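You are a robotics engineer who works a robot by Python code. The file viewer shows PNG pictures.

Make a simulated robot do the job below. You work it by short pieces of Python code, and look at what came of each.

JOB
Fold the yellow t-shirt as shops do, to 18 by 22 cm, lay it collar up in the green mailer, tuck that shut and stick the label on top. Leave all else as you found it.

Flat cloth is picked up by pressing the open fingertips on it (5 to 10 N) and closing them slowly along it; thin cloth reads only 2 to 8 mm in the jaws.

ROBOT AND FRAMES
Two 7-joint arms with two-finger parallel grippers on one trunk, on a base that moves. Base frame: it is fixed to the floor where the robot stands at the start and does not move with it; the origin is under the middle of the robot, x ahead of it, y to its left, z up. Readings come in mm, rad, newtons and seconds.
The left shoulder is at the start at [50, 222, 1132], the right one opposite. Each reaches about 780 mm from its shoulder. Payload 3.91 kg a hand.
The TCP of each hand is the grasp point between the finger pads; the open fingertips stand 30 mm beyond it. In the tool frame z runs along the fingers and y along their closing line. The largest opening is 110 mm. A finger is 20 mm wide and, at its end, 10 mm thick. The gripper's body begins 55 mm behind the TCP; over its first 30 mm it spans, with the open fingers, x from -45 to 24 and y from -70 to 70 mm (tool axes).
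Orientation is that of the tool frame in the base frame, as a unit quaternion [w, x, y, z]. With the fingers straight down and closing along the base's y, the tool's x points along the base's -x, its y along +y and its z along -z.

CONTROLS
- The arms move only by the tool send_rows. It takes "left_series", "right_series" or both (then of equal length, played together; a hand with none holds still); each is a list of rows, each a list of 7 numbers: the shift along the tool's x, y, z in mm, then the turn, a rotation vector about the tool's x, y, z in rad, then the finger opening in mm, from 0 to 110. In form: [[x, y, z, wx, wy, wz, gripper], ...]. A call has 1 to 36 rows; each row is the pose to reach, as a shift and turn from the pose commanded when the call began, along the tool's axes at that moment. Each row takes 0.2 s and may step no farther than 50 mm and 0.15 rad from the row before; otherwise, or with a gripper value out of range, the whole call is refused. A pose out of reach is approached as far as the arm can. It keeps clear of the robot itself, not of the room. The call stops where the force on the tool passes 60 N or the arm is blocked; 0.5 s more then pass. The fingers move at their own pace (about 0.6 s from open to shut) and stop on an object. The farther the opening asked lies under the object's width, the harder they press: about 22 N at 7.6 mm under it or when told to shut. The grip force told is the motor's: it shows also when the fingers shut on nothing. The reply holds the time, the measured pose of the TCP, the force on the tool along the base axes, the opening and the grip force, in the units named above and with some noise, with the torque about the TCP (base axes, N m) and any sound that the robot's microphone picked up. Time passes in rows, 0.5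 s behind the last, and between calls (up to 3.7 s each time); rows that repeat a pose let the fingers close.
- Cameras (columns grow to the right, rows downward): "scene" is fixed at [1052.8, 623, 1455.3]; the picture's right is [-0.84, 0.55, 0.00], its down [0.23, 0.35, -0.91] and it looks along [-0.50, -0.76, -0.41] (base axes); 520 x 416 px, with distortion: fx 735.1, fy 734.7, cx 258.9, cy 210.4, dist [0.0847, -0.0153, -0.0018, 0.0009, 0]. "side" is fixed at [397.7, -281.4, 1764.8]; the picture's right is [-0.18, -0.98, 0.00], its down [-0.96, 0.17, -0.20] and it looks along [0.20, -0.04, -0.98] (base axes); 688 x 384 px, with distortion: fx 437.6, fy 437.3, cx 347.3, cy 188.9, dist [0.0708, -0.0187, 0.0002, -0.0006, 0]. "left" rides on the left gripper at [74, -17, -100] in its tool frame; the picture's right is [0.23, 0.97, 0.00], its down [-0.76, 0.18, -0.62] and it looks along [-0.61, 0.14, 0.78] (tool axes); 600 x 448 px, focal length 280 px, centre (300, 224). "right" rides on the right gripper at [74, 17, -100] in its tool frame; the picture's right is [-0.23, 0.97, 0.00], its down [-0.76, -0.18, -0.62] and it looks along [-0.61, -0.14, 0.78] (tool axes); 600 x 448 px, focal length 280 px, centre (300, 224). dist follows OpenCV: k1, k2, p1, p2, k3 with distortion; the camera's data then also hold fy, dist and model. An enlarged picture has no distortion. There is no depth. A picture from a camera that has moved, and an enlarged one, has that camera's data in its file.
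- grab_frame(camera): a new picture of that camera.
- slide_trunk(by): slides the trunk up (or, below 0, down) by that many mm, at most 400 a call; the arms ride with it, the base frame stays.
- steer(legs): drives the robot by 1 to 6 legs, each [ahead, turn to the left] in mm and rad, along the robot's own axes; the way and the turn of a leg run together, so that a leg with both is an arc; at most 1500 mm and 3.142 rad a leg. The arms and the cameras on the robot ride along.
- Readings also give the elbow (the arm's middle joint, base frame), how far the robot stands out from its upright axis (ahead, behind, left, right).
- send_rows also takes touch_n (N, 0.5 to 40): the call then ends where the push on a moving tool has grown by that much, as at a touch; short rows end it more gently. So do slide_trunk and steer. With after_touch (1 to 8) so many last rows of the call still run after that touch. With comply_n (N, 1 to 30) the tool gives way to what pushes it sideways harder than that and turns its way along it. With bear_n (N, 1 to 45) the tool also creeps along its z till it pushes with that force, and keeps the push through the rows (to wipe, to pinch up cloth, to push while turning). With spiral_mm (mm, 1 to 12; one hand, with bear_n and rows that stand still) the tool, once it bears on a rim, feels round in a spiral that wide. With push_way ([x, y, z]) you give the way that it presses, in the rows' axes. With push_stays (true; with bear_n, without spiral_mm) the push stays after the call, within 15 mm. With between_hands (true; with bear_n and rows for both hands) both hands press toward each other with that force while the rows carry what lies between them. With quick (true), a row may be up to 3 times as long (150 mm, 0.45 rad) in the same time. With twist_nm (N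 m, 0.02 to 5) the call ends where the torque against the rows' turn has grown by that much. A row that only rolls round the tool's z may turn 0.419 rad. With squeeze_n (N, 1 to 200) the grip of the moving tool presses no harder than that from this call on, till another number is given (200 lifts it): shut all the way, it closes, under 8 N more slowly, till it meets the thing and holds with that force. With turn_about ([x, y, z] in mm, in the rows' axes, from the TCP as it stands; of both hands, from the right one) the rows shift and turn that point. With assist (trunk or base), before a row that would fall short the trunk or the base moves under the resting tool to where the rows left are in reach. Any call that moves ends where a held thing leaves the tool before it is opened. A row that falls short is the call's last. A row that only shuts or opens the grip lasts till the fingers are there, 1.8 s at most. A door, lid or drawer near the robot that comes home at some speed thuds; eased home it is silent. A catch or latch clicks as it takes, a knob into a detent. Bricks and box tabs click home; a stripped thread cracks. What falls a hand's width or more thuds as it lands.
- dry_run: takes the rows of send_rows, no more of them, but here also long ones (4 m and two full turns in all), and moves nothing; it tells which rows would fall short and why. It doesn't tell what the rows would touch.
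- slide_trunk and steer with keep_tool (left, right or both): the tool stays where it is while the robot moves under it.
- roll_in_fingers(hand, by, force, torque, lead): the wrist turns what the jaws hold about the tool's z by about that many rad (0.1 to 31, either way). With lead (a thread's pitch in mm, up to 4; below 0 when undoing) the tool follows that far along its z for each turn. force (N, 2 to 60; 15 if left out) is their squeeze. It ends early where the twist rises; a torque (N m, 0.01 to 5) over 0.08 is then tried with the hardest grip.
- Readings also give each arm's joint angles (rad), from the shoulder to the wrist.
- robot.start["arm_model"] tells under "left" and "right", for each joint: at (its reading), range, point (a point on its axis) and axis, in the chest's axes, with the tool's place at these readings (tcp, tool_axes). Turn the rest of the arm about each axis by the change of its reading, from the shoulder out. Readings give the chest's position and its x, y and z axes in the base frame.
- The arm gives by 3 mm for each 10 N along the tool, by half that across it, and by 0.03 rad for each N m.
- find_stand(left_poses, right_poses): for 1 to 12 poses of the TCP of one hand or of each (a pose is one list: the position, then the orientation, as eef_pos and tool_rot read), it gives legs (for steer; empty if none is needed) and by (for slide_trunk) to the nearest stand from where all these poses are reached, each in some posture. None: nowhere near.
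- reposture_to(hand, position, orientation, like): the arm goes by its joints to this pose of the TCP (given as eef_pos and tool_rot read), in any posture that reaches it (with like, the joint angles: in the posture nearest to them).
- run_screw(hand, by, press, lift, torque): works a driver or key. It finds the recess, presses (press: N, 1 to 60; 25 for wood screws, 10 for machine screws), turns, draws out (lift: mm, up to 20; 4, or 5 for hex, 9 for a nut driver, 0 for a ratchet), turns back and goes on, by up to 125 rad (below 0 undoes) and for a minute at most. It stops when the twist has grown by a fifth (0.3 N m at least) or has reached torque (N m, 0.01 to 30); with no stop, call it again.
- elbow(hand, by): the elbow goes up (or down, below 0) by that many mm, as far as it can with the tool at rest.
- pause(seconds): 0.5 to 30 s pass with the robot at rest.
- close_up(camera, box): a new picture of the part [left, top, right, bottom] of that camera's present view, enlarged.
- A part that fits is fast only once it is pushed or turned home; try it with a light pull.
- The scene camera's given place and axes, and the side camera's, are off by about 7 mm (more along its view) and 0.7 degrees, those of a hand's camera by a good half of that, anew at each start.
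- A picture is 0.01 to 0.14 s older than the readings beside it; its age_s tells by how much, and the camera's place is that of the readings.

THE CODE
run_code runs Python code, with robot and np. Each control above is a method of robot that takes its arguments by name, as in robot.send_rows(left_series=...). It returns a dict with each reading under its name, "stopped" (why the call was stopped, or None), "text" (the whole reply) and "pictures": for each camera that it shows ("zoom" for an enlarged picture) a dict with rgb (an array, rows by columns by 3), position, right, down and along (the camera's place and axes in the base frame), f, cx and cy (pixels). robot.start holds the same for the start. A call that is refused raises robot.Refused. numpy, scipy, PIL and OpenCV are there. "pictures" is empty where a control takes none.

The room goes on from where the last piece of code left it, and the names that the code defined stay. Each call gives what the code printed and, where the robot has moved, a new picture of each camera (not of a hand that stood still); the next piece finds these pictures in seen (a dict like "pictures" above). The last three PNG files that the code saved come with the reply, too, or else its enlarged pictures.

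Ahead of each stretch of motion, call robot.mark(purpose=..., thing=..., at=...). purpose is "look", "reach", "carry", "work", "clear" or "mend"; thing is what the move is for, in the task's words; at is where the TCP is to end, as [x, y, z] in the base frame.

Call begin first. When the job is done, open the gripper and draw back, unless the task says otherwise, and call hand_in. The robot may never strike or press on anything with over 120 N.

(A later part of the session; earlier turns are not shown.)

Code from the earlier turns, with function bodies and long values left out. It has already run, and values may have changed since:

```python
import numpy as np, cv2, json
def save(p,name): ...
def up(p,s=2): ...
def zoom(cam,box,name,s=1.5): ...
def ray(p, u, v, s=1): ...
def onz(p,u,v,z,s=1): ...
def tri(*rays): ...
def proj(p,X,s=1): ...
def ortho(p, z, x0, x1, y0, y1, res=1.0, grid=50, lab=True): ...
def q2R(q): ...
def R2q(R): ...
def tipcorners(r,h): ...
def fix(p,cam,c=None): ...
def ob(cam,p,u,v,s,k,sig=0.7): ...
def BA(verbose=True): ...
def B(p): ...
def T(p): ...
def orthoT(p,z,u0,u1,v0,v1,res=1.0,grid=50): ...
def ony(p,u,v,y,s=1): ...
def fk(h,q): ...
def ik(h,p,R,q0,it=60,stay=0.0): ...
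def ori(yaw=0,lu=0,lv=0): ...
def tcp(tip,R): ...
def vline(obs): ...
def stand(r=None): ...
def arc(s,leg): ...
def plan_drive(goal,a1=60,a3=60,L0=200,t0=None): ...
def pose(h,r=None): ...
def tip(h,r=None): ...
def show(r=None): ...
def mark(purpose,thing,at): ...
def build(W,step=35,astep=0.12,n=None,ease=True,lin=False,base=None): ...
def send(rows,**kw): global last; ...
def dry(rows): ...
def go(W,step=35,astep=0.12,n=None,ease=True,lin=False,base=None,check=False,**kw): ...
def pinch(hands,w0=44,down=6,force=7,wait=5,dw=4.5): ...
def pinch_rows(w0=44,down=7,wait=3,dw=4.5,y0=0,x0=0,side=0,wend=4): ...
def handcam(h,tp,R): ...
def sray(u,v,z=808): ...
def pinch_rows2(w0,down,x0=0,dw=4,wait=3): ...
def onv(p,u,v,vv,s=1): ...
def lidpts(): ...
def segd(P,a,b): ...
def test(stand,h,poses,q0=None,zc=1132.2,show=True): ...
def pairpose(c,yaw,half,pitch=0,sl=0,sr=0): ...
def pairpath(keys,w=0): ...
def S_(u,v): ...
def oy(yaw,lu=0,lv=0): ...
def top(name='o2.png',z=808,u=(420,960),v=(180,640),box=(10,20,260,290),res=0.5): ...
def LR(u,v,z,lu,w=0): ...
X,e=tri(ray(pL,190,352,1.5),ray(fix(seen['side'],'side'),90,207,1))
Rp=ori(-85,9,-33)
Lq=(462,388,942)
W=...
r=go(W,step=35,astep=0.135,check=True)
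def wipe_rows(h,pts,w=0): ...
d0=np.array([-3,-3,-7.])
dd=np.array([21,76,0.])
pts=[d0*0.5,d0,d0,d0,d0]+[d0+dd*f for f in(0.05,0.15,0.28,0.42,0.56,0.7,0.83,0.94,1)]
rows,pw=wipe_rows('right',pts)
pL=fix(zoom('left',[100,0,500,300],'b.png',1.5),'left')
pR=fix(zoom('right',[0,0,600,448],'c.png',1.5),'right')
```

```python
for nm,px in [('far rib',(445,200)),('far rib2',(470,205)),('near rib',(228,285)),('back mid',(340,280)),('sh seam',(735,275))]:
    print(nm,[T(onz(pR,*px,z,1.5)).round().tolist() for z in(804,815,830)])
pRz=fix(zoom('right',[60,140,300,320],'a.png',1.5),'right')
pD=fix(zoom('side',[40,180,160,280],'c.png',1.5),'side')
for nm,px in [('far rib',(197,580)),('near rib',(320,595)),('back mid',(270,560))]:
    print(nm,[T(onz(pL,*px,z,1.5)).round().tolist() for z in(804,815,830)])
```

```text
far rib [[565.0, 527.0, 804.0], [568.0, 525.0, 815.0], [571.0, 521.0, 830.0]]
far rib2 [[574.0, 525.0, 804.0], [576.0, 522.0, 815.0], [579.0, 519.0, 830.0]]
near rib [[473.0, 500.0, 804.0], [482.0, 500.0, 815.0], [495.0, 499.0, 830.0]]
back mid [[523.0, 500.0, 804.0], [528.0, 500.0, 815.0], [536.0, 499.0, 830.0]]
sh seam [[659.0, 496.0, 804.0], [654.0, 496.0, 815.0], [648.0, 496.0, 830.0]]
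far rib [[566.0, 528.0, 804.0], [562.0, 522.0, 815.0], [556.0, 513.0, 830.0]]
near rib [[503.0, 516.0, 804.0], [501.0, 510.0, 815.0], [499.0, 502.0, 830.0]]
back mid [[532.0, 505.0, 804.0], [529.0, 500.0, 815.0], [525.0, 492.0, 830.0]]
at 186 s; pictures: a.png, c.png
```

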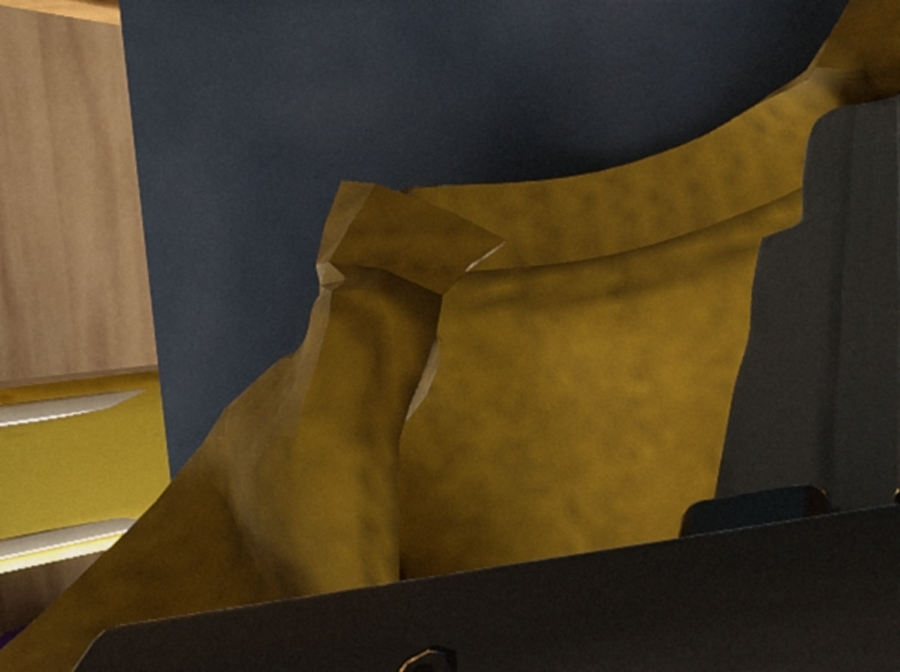

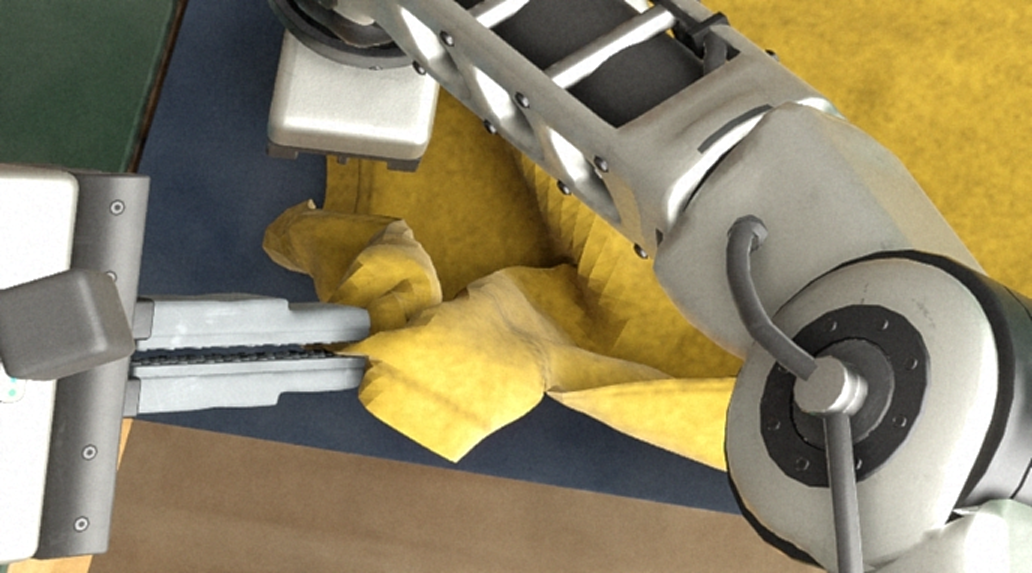

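```python
W={'left':[((440,408,952),ori(90,-2,20),0),((412,426,948),ori(90,10,20),0)]}
r=go(W,step=14,check=True)
if 'every row is in reach' in r['text']:
    mark('work','yellow t-shirt',(412,426,948))
    go(W,step=14)
    pL=fix(zoom('left',[100,0,500,300],'b.png',1.5),'left')
    pR=fix(zoom('right',[0,100,400,400],'c.png',1.5),'right')
    pD=fix(zoom('side',[20,160,180,290],'a.png',1.5),'side')
```

```text
rows 7
DRY every row is in reach
rows 7
t 188.3 stopped None stand [130.8 280.6  -0.1] chest z 1132.8
  left tip [411.8 425.7 948. ] z [-0.17, -0.33, -0.93] x [0.0, -0.94, 0.34] w 3.8 gf 21.9 F [-0.4 -0.9  0.4] elbow [ 330.9  759.1 1193. ] q [2.01, 1.07, -1.98, 2.34, -1.13, 1.17, -0.47]
  right tip [565.8 499.3 807.6] z [-0.16, 0.54, -0.83] x [-0.08, 0.83, 0.55] w 0.0 gf 15.4 F [ 0.2 -3.6  6.4] elbow [ 463.2  141.5 1071. ] q [1.37, -0.2, -1.82, 0.89, 2.05, -0.89, 2.31]
   ["left joints allow a turn about the tool's z of: [2.618, -3.665]", 'stops so far: 1']
at 188 s; pictures: scene, left, side, b.png, c.png, a.png
```

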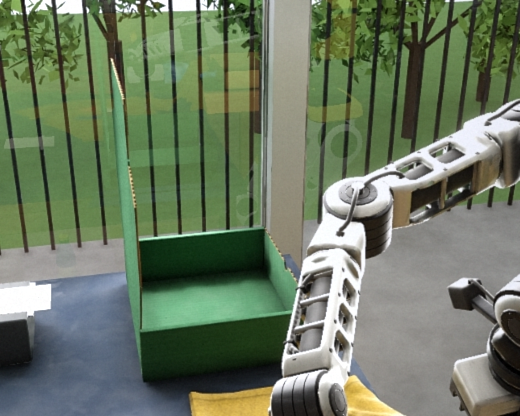

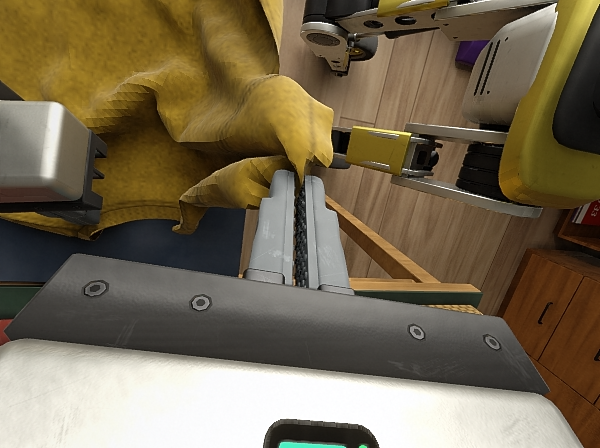

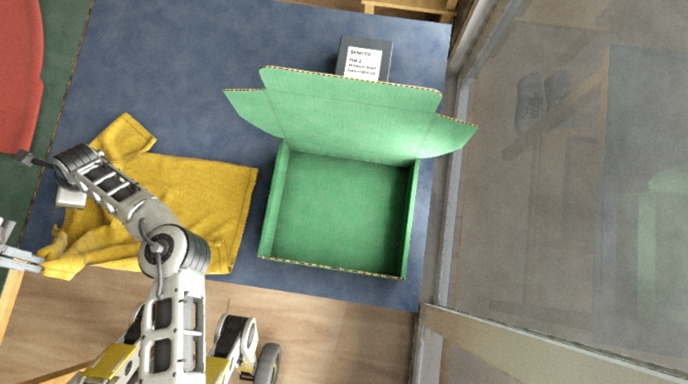

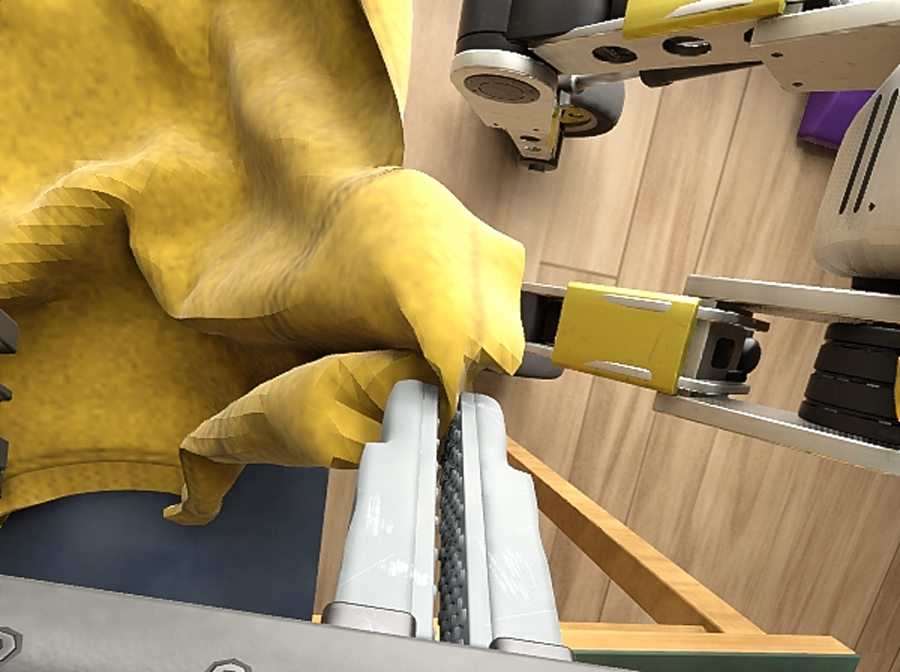

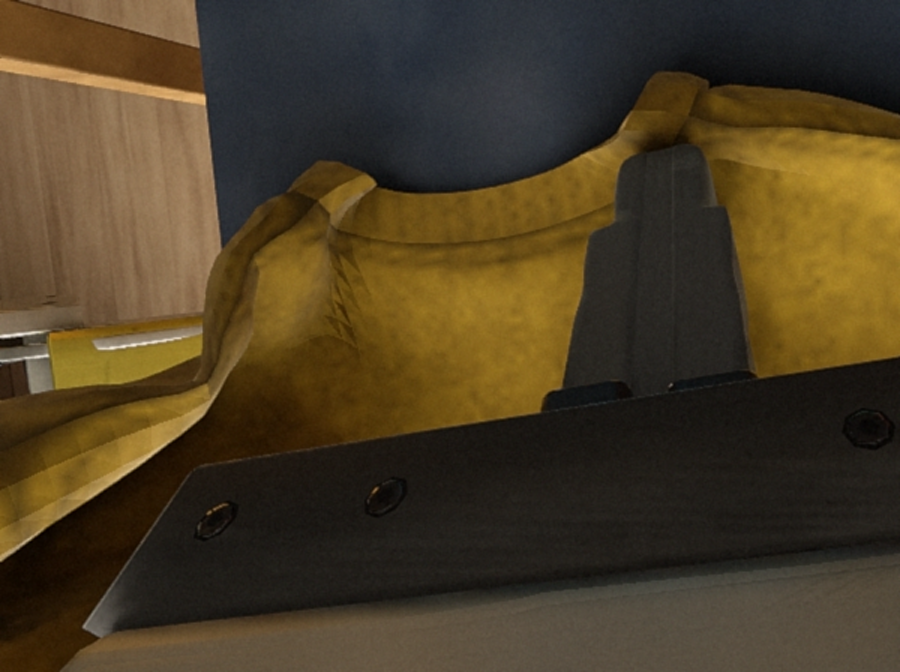

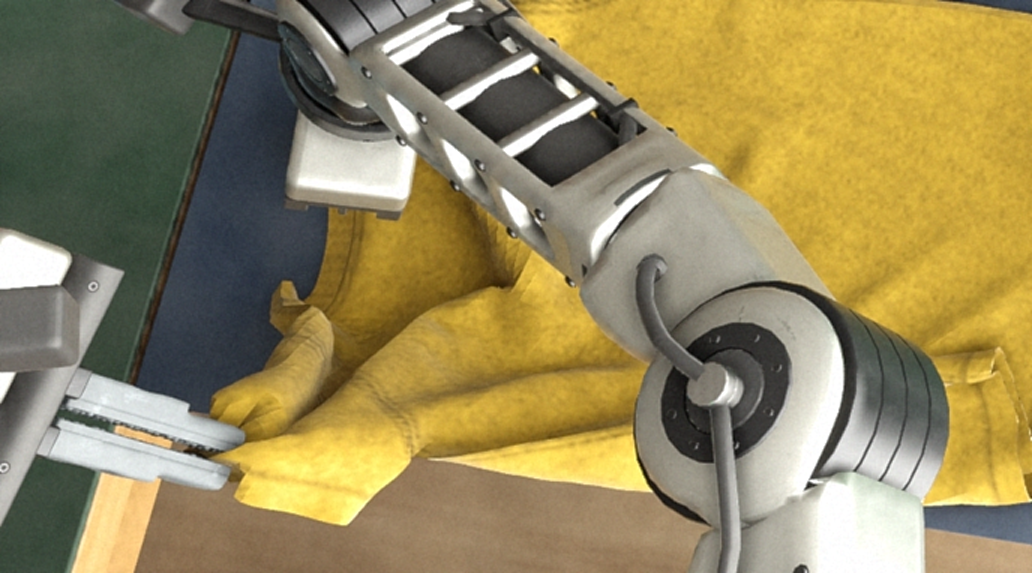

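```python
tr=tip('right');Rr_=pose('right')[1]
W={'left':[((412,418,930),ori(90,10,20),0),((412,414,912),ori(90,10,20),0)],
   'right':[(tr+[11,11,0],Rr_,0),(tr+[24,22,0],Rr_,0)]}
r=go(W,step=8,check=True)
if 'every row is in reach' in r['text']:
    mark('mend','yellow t-shirt',tr+[24,22,0])
    go(W,step=8)
    pL=fix(zoom('left',[0,0,400,300],'b.png',1.5),'left')
    pR=fix(zoom('right',[0,100,400,400],'c.png',1.5),'right')
    top('a.png',z=805,u=(400,800),v=(30,620),box=(10,70,290,280),res=0.55)
```

```text
rows 7
DRY every row is in reach
rows 7
t 190.9 stopped None stand [130.8 280.6  -0.1] chest z 1132.8
  left tip [412.5 414.5 912.3] z [-0.17, -0.34, -0.92] x [-0.01, -0.94, 0.34] w 3.8 gf 22.3 F [-0.3 -1.9  1. ] elbow [ 347.4  751.  1181. ] q [1.91, 1.02, -2.02, 2.33, -1.24, 1.07, -0.45]
  right tip [589.2 521.4 807.4] z [-0.16, 0.54, -0.83] x [-0.09, 0.83, 0.55] w 0.0 gf 15.8 F [-3.2 -3.2  5.6] elbow [ 441.5  192.2 1060.9] q [1.31, -0.39, -1.76, 0.52, 2.09, -1.01, 2.13]
   ["left joints allow a turn about the tool's z of: [2.618, -3.665]", "right joints allow a turn about the tool's z of: [0.873, -5.061]", 'stops so far: 1']
at 194 s; pictures: scene, right, left, side, b.png, c.png, a.png
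```

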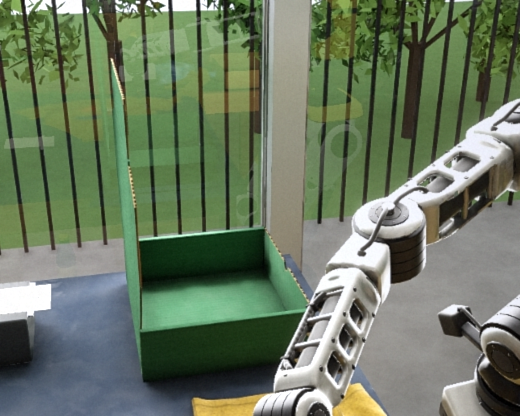

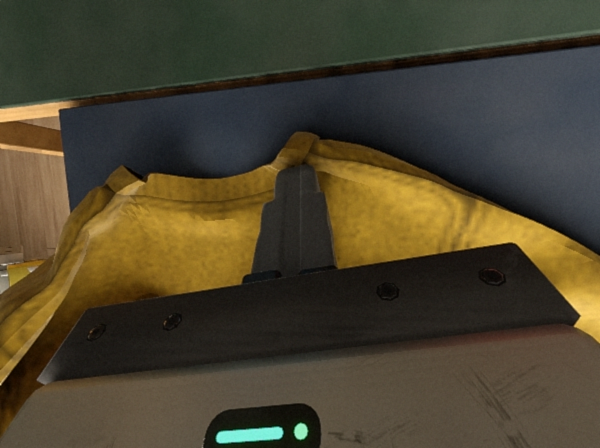

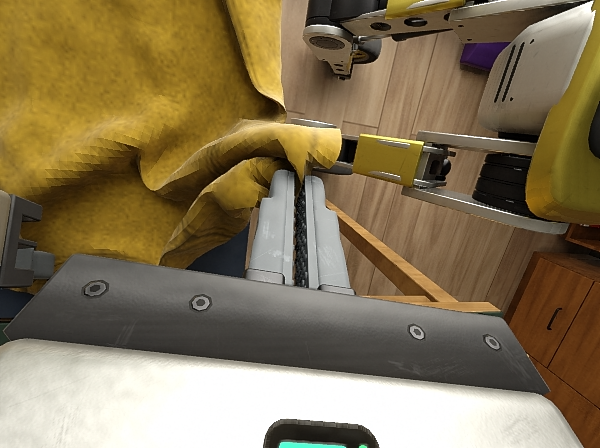

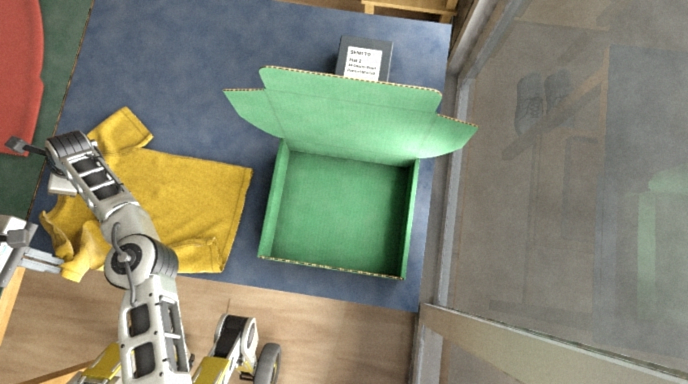

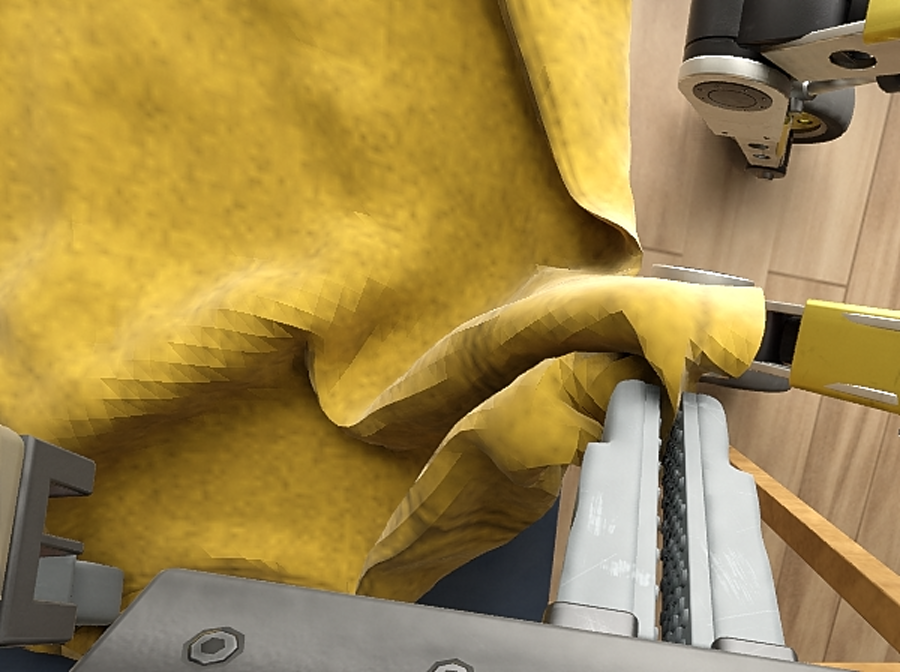

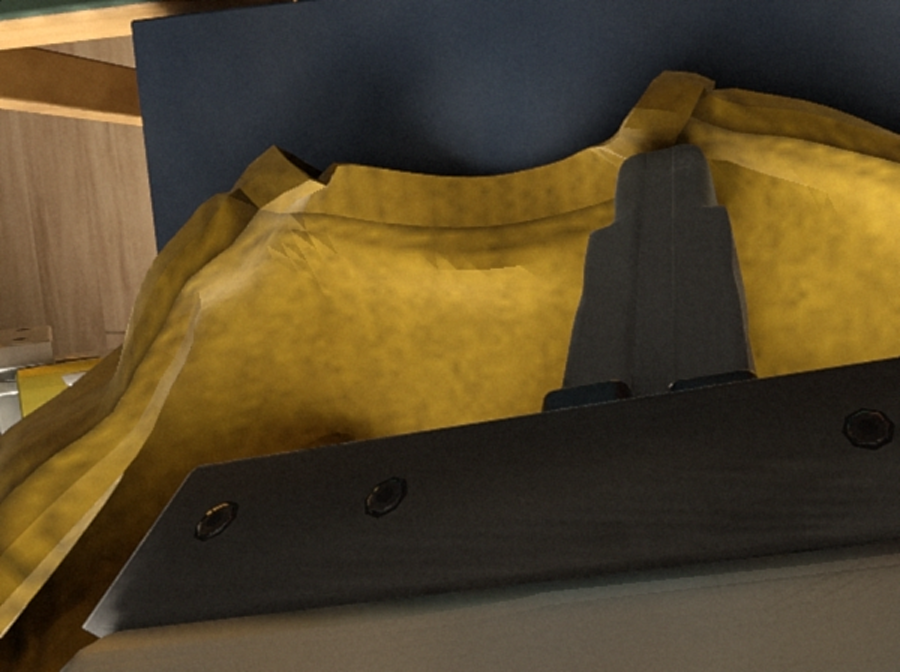

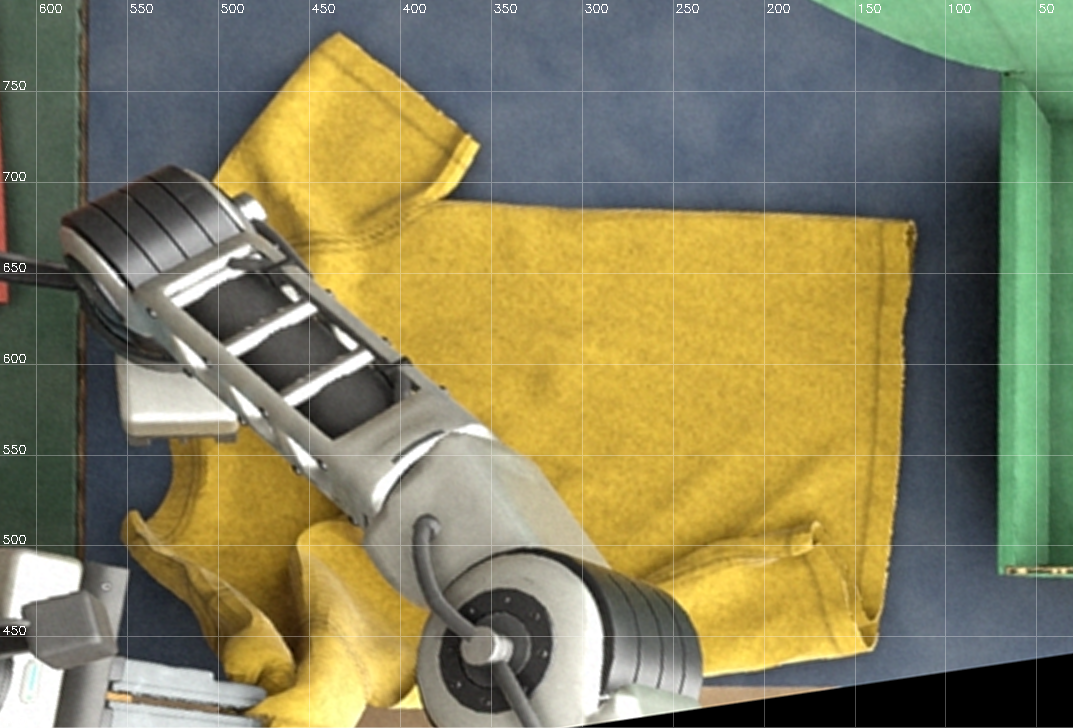

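```python
pD=fix(zoom('side',[20,180,140,290],'a.png',1.5),'side')
pL=fix(zoom('left',[120,100,360,300],'b.png',1.5),'left')
pR=fix(zoom('right',[0,140,200,400],'c.png',1.5),'right')
```

```text
at 196 s; pictures: a.png, b.png, c.png
```

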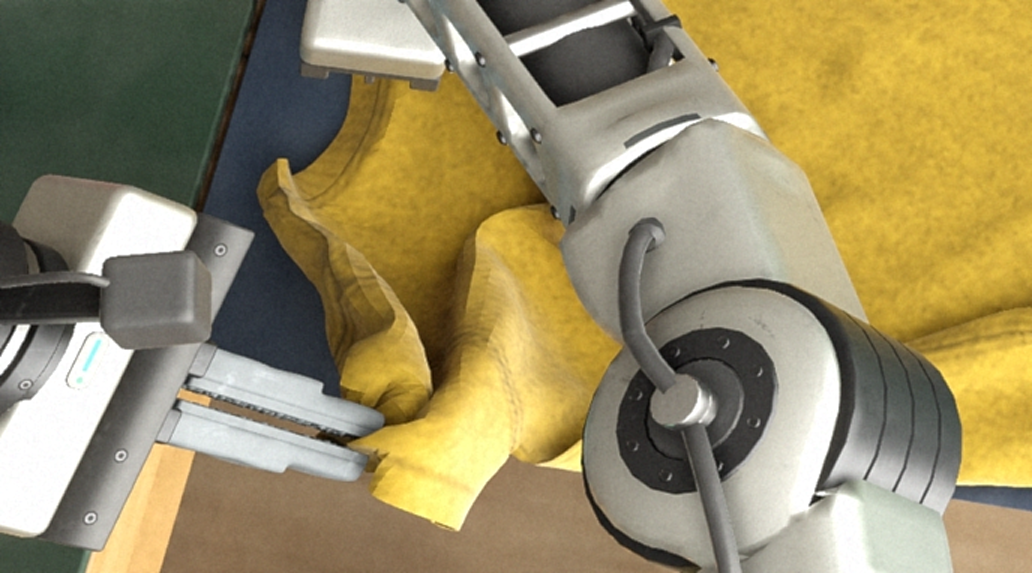

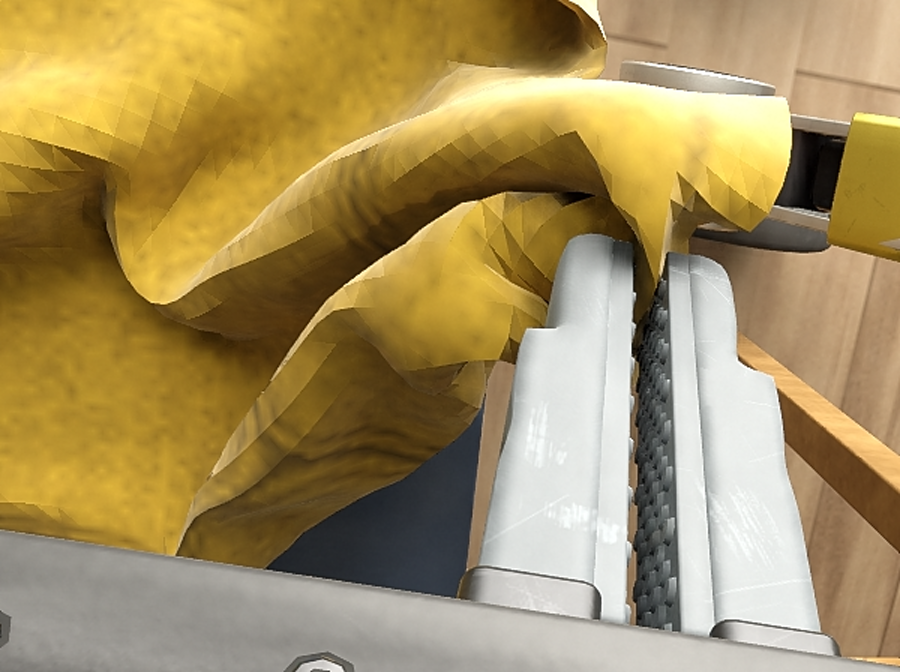

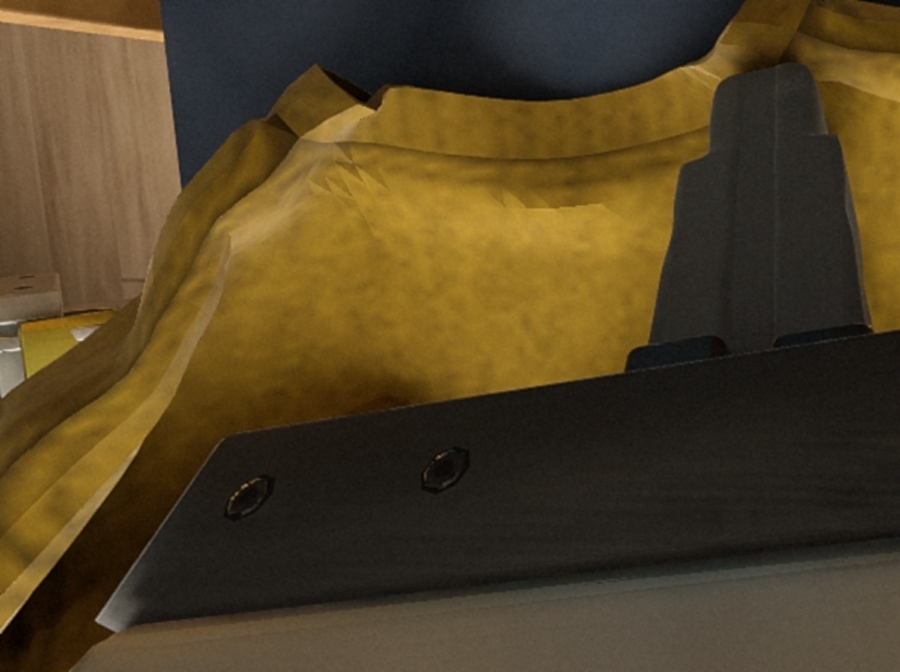

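```python
for a,b in [(ray(pD,283,162,1.5),ray(pR,376,108,1.5)),(ray(pD,262,190,1.5),ray(pR,316,68,1.5)),(ray(pD,372,275,1.5),ray(pL,225,460,1.5)),(ray(pD,405,315,1.5),ray(pL,335,300,1.5)),(ray(pD,478,232,1.5),ray(pL,160,302,1.5)),(ray(pD,462,528,1.5),ray(pL,788,100,1.5)),(ray(pD,510,455,1.5),ray(pL,600,70,1.5))]:
    X,e=tri(a,b);print(T(X).round(),e)
for px in [(270,565),(380,490),(480,405)]: print(px,[T(onz(pL,*px,z,1.5)).round().tolist() for z in(804,820,840)])
for px in [(265,215),(320,295),(335,365)]: print(px,[T(onz(pD,*px,z,1.5)).round().tolist() for z in(804,820,840)])
for px in [(540,100),(385,88),(765,0)]: print(px,[T(onz(pR,*px,z,1.5)).round().tolist() for z in(804,820,840)])
```

```text
[516. 526. 832.] [0.6, 0.6]
[503. 533. 831.] [0.6, 0.6]
[479. 469. 850.] [4.0, 4.0]
[461. 426. 886.] [1.6, 1.6]
[500. 444. 825.] [0.4, 0.4]
[387. 380. 893.] [1.5, 1.5]
[416. 380. 872.] [0.4, 0.4]
(270, 565) [[478.0, 522.0, 804.0], [476.0, 514.0, 820.0], [474.0, 503.0, 840.0]]
(380, 490) [[450.0, 498.0, 804.0], [450.0, 491.0, 820.0], [450.0, 482.0, 840.0]]
(480, 405) [[424.0, 471.0, 804.0], [426.0, 465.0, 820.0], [428.0, 458.0, 840.0]]
(265, 215) [[495.0, 547.0, 804.0], [494.0, 536.0, 820.0], [493.0, 522.0, 840.0]]
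(320, 295) [[465.0, 515.0, 804.0], [465.0, 504.0, 820.0], [465.0, 491.0, 840.0]]
(335, 365) [[438.0, 501.0, 804.0], [438.0, 490.0, 820.0], [439.0, 477.0, 840.0]]
(540, 100) [[536.0, 527.0, 804.0], [545.0, 526.0, 820.0], [556.0, 525.0, 840.0]]
(385, 88) [[496.0, 532.0, 804.0], [509.0, 530.0, 820.0], [526.0, 528.0, 840.0]]
(765, 0) [[588.0, 546.0, 804.0], [592.0, 543.0, 820.0], [596.0, 539.0, 840.0]]
at 196 s; pictures: none, as the robot has not moved
```

```python
W={'left':[((378,424,880),ori(90,20,20),0),((350,434,838),ori(90,27,20),0),((338,438,812),ori(90,30,20),0)]}
test(stand(),'left',[(w[0],w[1]) for w in W['left']])
r=go(W,step=16,check=True)
if 'every row is in reach' in r['text']:
    mark('mend','yellow t-shirt',(338,438,812))
    go(W,step=16)
    pL=fix(zoom('left',[0,0,400,300],'b.png',1.5),'left')
    pR=fix(zoom('right',[0,100,400,400],'c.png',1.5),'right')
    top('a.png',z=805,u=(300,800),v=(30,620),box=(10,70,290,330),res=0.55)
```

```text
left (378, 424, 880) err 0 0.00 [1.81, 1.03, -2.08, 2.29, -1.18, 1.1, -0.58] elbow [ 347.5  748.4 1163. ] lid clr 428
left (350, 434, 838) err 0 0.00 [1.69, 1.01, -2.15, 2.24, -1.19, 1.07, -0.67] elbow [ 353.8  745.8 1141.7] lid clr 435
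left (338, 438, 812) err 0 0.00 [1.61, 0.99, -2.18, 2.2, -1.21, 1.05, -0.72] elbow [ 360.   741.4 1128.4] lid clr 438
rows 11
DRY every row is in reach
rows 11
t 198.9 stopped None stand [130.8 280.6  -0.1] chest z 1133.7
  left tip [337.4 438.  812. ] z [-0.5, -0.3, -0.81] x [0.01, -0.94, 0.34] w 3.6 gf 21.7 F [-0.2 -1.8  1.1] elbow [ 366.2  742.7 1131. ] q [1.62, 0.97, -2.2, 2.2, -1.21, 1.02, -0.71]
  right tip [589.3 521.5 807.4] z [-0.16, 0.54, -0.83] x [-0.09, 0.83, 0.56] w 0.0 gf 15.5 F [-3.5 -3.1  5.6] elbow [ 441.5  192.2 1060.9] q [1.31, -0.39, -1.76, 0.51, 2.09, -1.01, 2.13]
   ["left joints allow a turn about the tool's z of: [2.269, -3.84]", 'stops so far: 1']
at 200 s; pictures: scene, left, side, b.png, c.png, a.png
```

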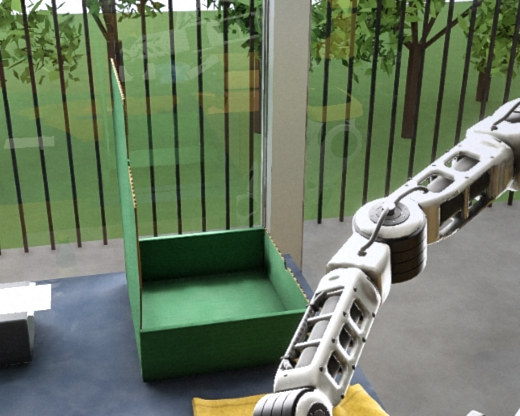

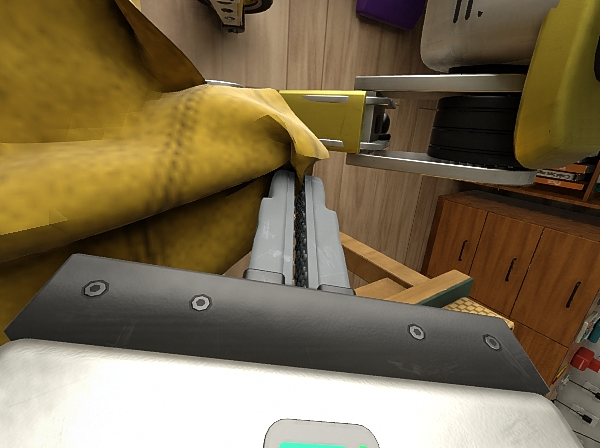

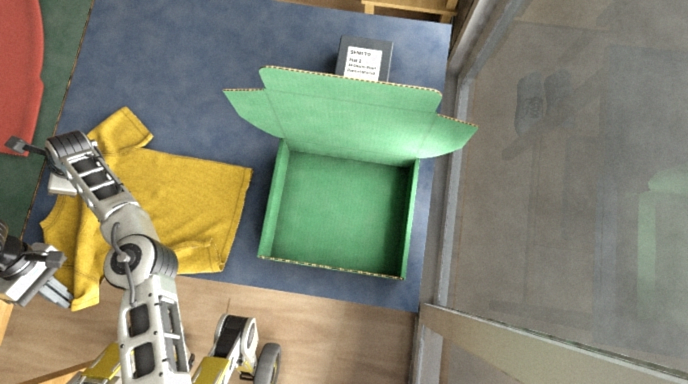

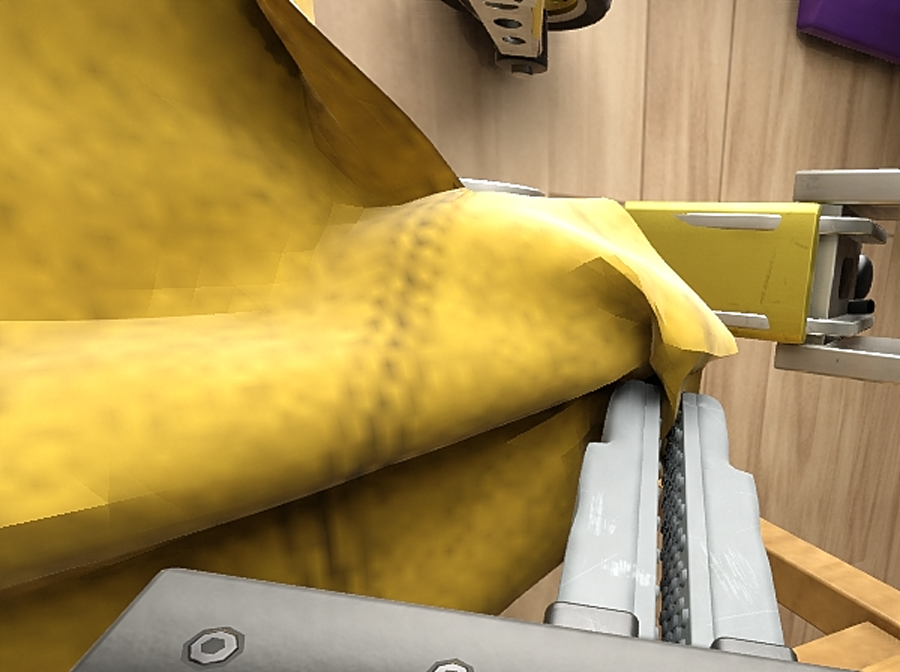

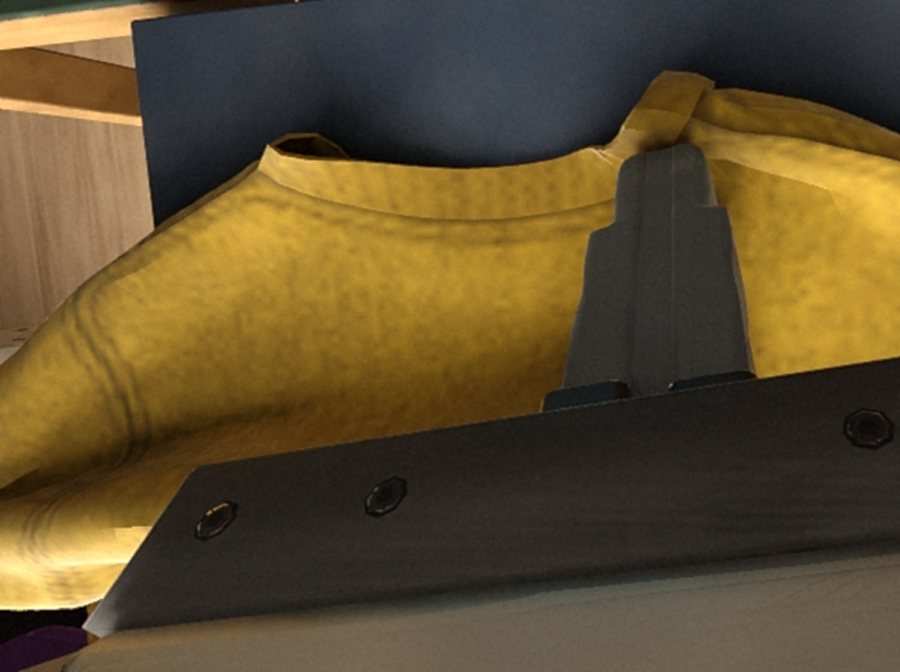

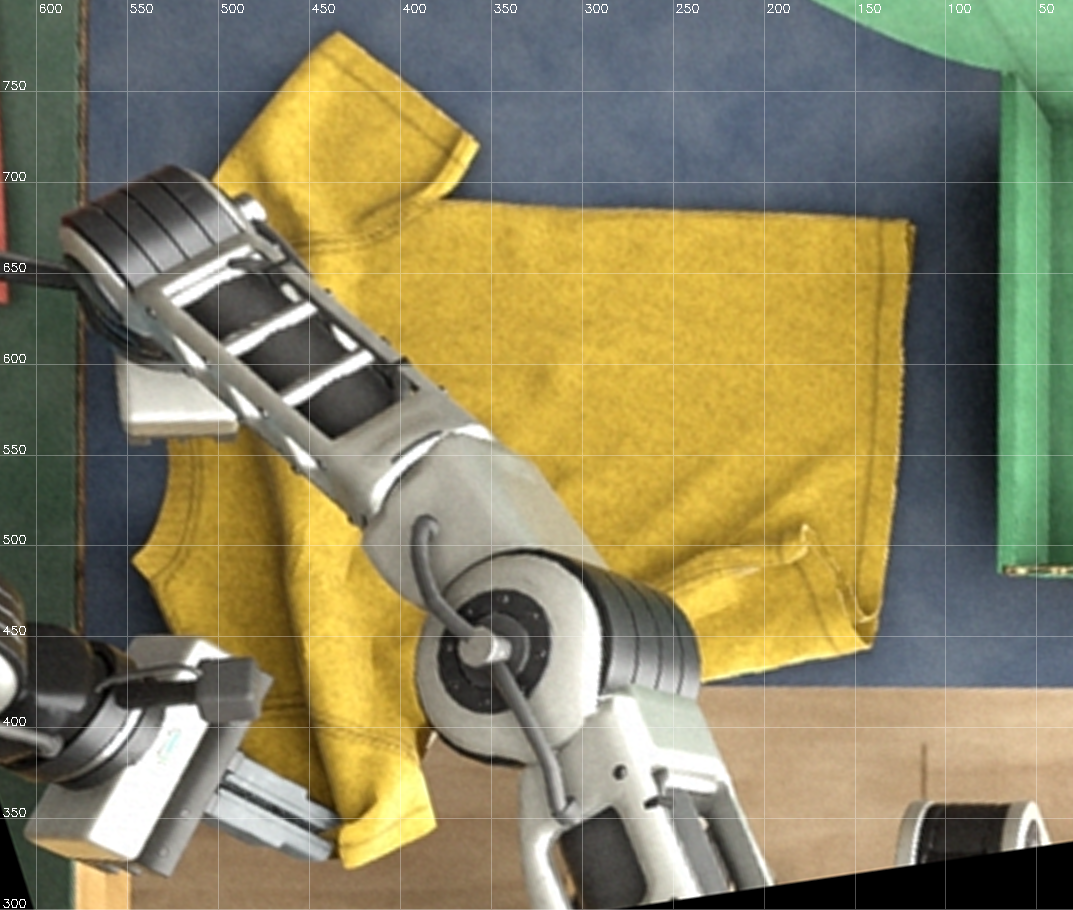

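```python
W={'left':[((345,438,830),ori(90,30,20),0),((365,437,865),ori(90,28,17),0),((415,435,895),ori(90,25,10),0),((470,433,886),ori(90,25,3),0),((515,431,856),ori(90,25,-3),0),((539,430,829),ori(90,25,-6),0)],
   'right':[((592,512,832),ori(-85,8,-32),0),((610,430,890),ori(-87,3,-22),10),((635,320,905),ori(-90,-3,-5),22),((655,230,888),ori(-90,-3,8),30),((667,170,860),ori(-90,-2,16),30),((671,142,832),ori(-90,0,19),30)]}
ql=test(stand(),'left',[(w[0],w[1]) for w in W['left']])
qr=test(stand(),'right',[(w[0],w[1]) for w in W['right']]+[((672,142,805),ori(-90,0,19)),((610,145,875),ori(-90,-10,10)),((560,147,828),ori(-90,-25,5))])
print()
for lu in (0,-5,-10): test(stand(),'left',[((765,432,803),ori(90,lu,0))],ql)
test(stand(),'left',[((765,432,803),ori(70,0,0)),((765,432,803),oy(57,0,-10)),((765,432,803),oy(57,0,10)),((620,440,950),ori(90,-20,0)),((485,445,830),ori(90,-25,0))],ql)
r=go(W,step=30,check=True)
```

```text
left (345, 438, 830) err 0 0.00 [1.67, 0.99, -2.18, 2.21, -1.15, 1.08, -0.73] elbow [ 358.6  742.4 1138.9] lid clr 433
left (365, 437, 865) err 0 0.00 [1.78, 0.98, -2.13, 2.21, -1.1, 1.17, -0.65] elbow [ 361.1  739.  1159.3] lid clr 418
left (415, 435, 895) err 0 0.00 [1.87, 0.85, -2.07, 2.08, -1.04, 1.29, -0.58] elbow [ 385.2  713.8 1184.9] lid clr 376
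left (470, 433, 886) err 0 0.00 [1.84, 0.67, -2.08, 1.83, -1.03, 1.38, -0.61] elbow [ 420.1  672.3 1188.1] lid clr 326
left (515, 431, 856) err 0 0.00 [1.76, 0.5, -2.11, 1.58, -1.05, 1.43, -0.66] elbow [ 447.9  629.8 1173.6] lid clr 286
left (539, 430, 829) err 0 0.00 [1.69, 0.4, -2.13, 1.41, -1.07, 1.45, -0.71] elbow [ 461.1  603.2 1155.9] lid clr 266
right (592, 512, 832) err 0 0.00 [1.39, -0.33, -1.77, 0.64, 2.08, -1.01, 2.23] elbow [ 450.4  173.1 1078.8] lid clr 216
right (610, 430, 890) err 0 0.00 [1.64, -0.09, -1.84, 1.03, 2.02, -1.06, 2.52] elbow [ 474.6  104.6 1146.7] lid clr 173
right (635, 320, 905) err 0 0.00 [1.81, 0.04, -1.98, 1.2, 1.94, -1.2, 2.64] elbow [ 472.1   65.1 1193.8] lid clr 153
right (655, 230, 888) err 0 0.00 [1.82, 0.09, -2.09, 1.2, 1.88, -1.31, 2.56] elbow [ 471.4   47.  1196.1] lid clr 118
right (667, 170, 860) err 0 0.00 [1.78, 0.12, -2.18, 1.15, 1.82, -1.34, 2.5] elbow [ 473.7   39.3 1182.5] lid clr 90
right (671, 142, 832) err 0 0.00 [1.71, 0.12, -2.23, 1.08, 1.81, -1.35, 2.45] elbow [ 476.4   39.1 1162.8] lid clr 71
right (672, 142, 805) err 0 0.00 [1.65, 0.09, -2.24, 1.03, 1.79, -1.31, 2.45] elbow [ 478.    45.1 1144.8] lid clr 71
right (610, 145, 875) err 0 0.00 [1.97, 0.37, -2.24, 1.72, 1.65, -1.13, 2.8] elbow [ 446.1  -35.6 1229.7] lid clr 131
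right (560, 147, 828) err 0 0.00 [1.15, 0.69, -1.49, 2.11, 0.75, -1.58, 2.96] elbow [ 401.2 -116.7 1034.3] lid clr 227

left (765, 432, 803) err 9 0.01 [1.4, -0.08, -2.02, 0.07, -1.14, 1.36, -1.42] elbow [ 470.5  459.6 1073.4] lid clr 273
left (765, 432, 803) err 0 0.00 [1.48, 0.09, -2.03, 0.46, -1.22, 1.2, -1.21] elbow [ 477.3  509.4 1096.2] lid clr 271
left (765, 432, 803) err 0 0.00 [1.53, 0.2, -2.06, 0.73, -1.31, 1.07, -1.05] elbow [ 476.2  542.3 1111.8] lid clr 271
left (765, 432, 803) err 9 0.01 [1.4, -0.08, -1.99, 0.07, -1.17, 1.36, -1.76] elbow [ 470.6  459.5 1073.6] lid clr 273
left (765, 432, 803) err 36 0.06 [1.4, -0.11, -2.03, 0.07, -1.18, 1.48, -1.96] elbow [ 469.5  451.9 1074.8] lid clr 258
left (765, 432, 803) err 12 0.05 [1.39, -0.05, -1.96, 0.07, -1.12, 1.26, -2.04] elbow [ 471.2  468.2 1071.3] lid clr 291
left (620, 440, 950) err 117 0.54 [1.66, -0.14, -2.04, 0.07, -1.14, 1.81, -1.36] elbow [ 473.3  444.2 1148.5] lid clr 250
left (485, 445, 830) err 190 0.89 [1.3, -0.25, -2.16, 0.07, -1.21, 1.75, -1.16] elbow [ 452.2  411.8 1046.6] lid clr 180
rows 17
DRY every row is in reach
at 200 s; pictures: scene, side
```

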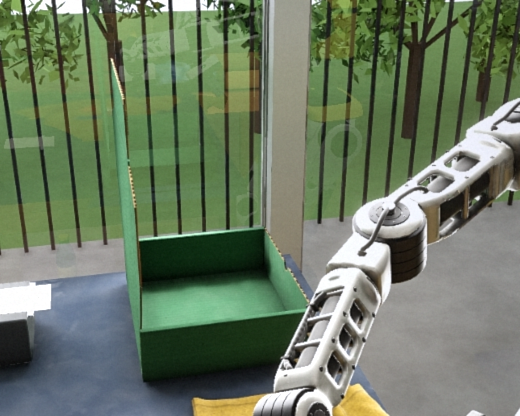

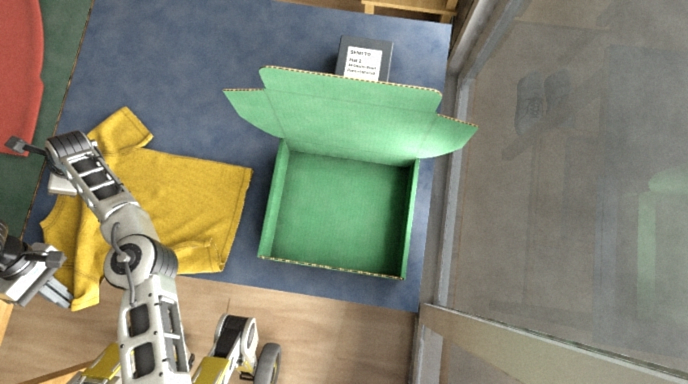

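```python
mark('work','yellow t-shirt',(539,430,829))
go(W,step=30)
pL=fix(zoom('left',[0,0,600,448],'b.png',1.5),'left')
pR=fix(zoom('right',[0,0,600,448],'c.png',1.5),'right')
top('a.png',z=805,u=(400,800),v=(30,620),box=(10,70,290,290),res=0.55)
```

```text
rows 17
t 204.4 stopped None stand [130.7 280.5  -0.1] chest z 1132.5
  left tip [539.1 429.4 828. ] z [-0.42, 0.09, -0.9] x [-0.01, -0.99, -0.1] w 3.6 gf 22.1 F [-2.2  0.2 -0.3] elbow [ 464.   606.1 1153. ] q [1.68, 0.4, -2.11, 1.41, -1.08, 1.45, -0.7]
  right tip [671.2 142.3 829.9] z [-0.0, -0.33, -0.94] x [-0.0, 0.94, -0.33] w 30.5 gf 0.1 F [1.2 1.2 1.4] elbow [ 479.1   37.  1158. ] q [1.7, 0.14, -2.19, 1.09, 1.76, -1.37, 2.46]
   ["left joints allow a turn about the tool's z of: [2.269, -3.84]", "right joints allow a turn about the tool's z of: [0.524, -5.411]", 'stops so far: 1']
at 204 s; pictures: scene, right, left, side, b.png, c.png, a.png
```

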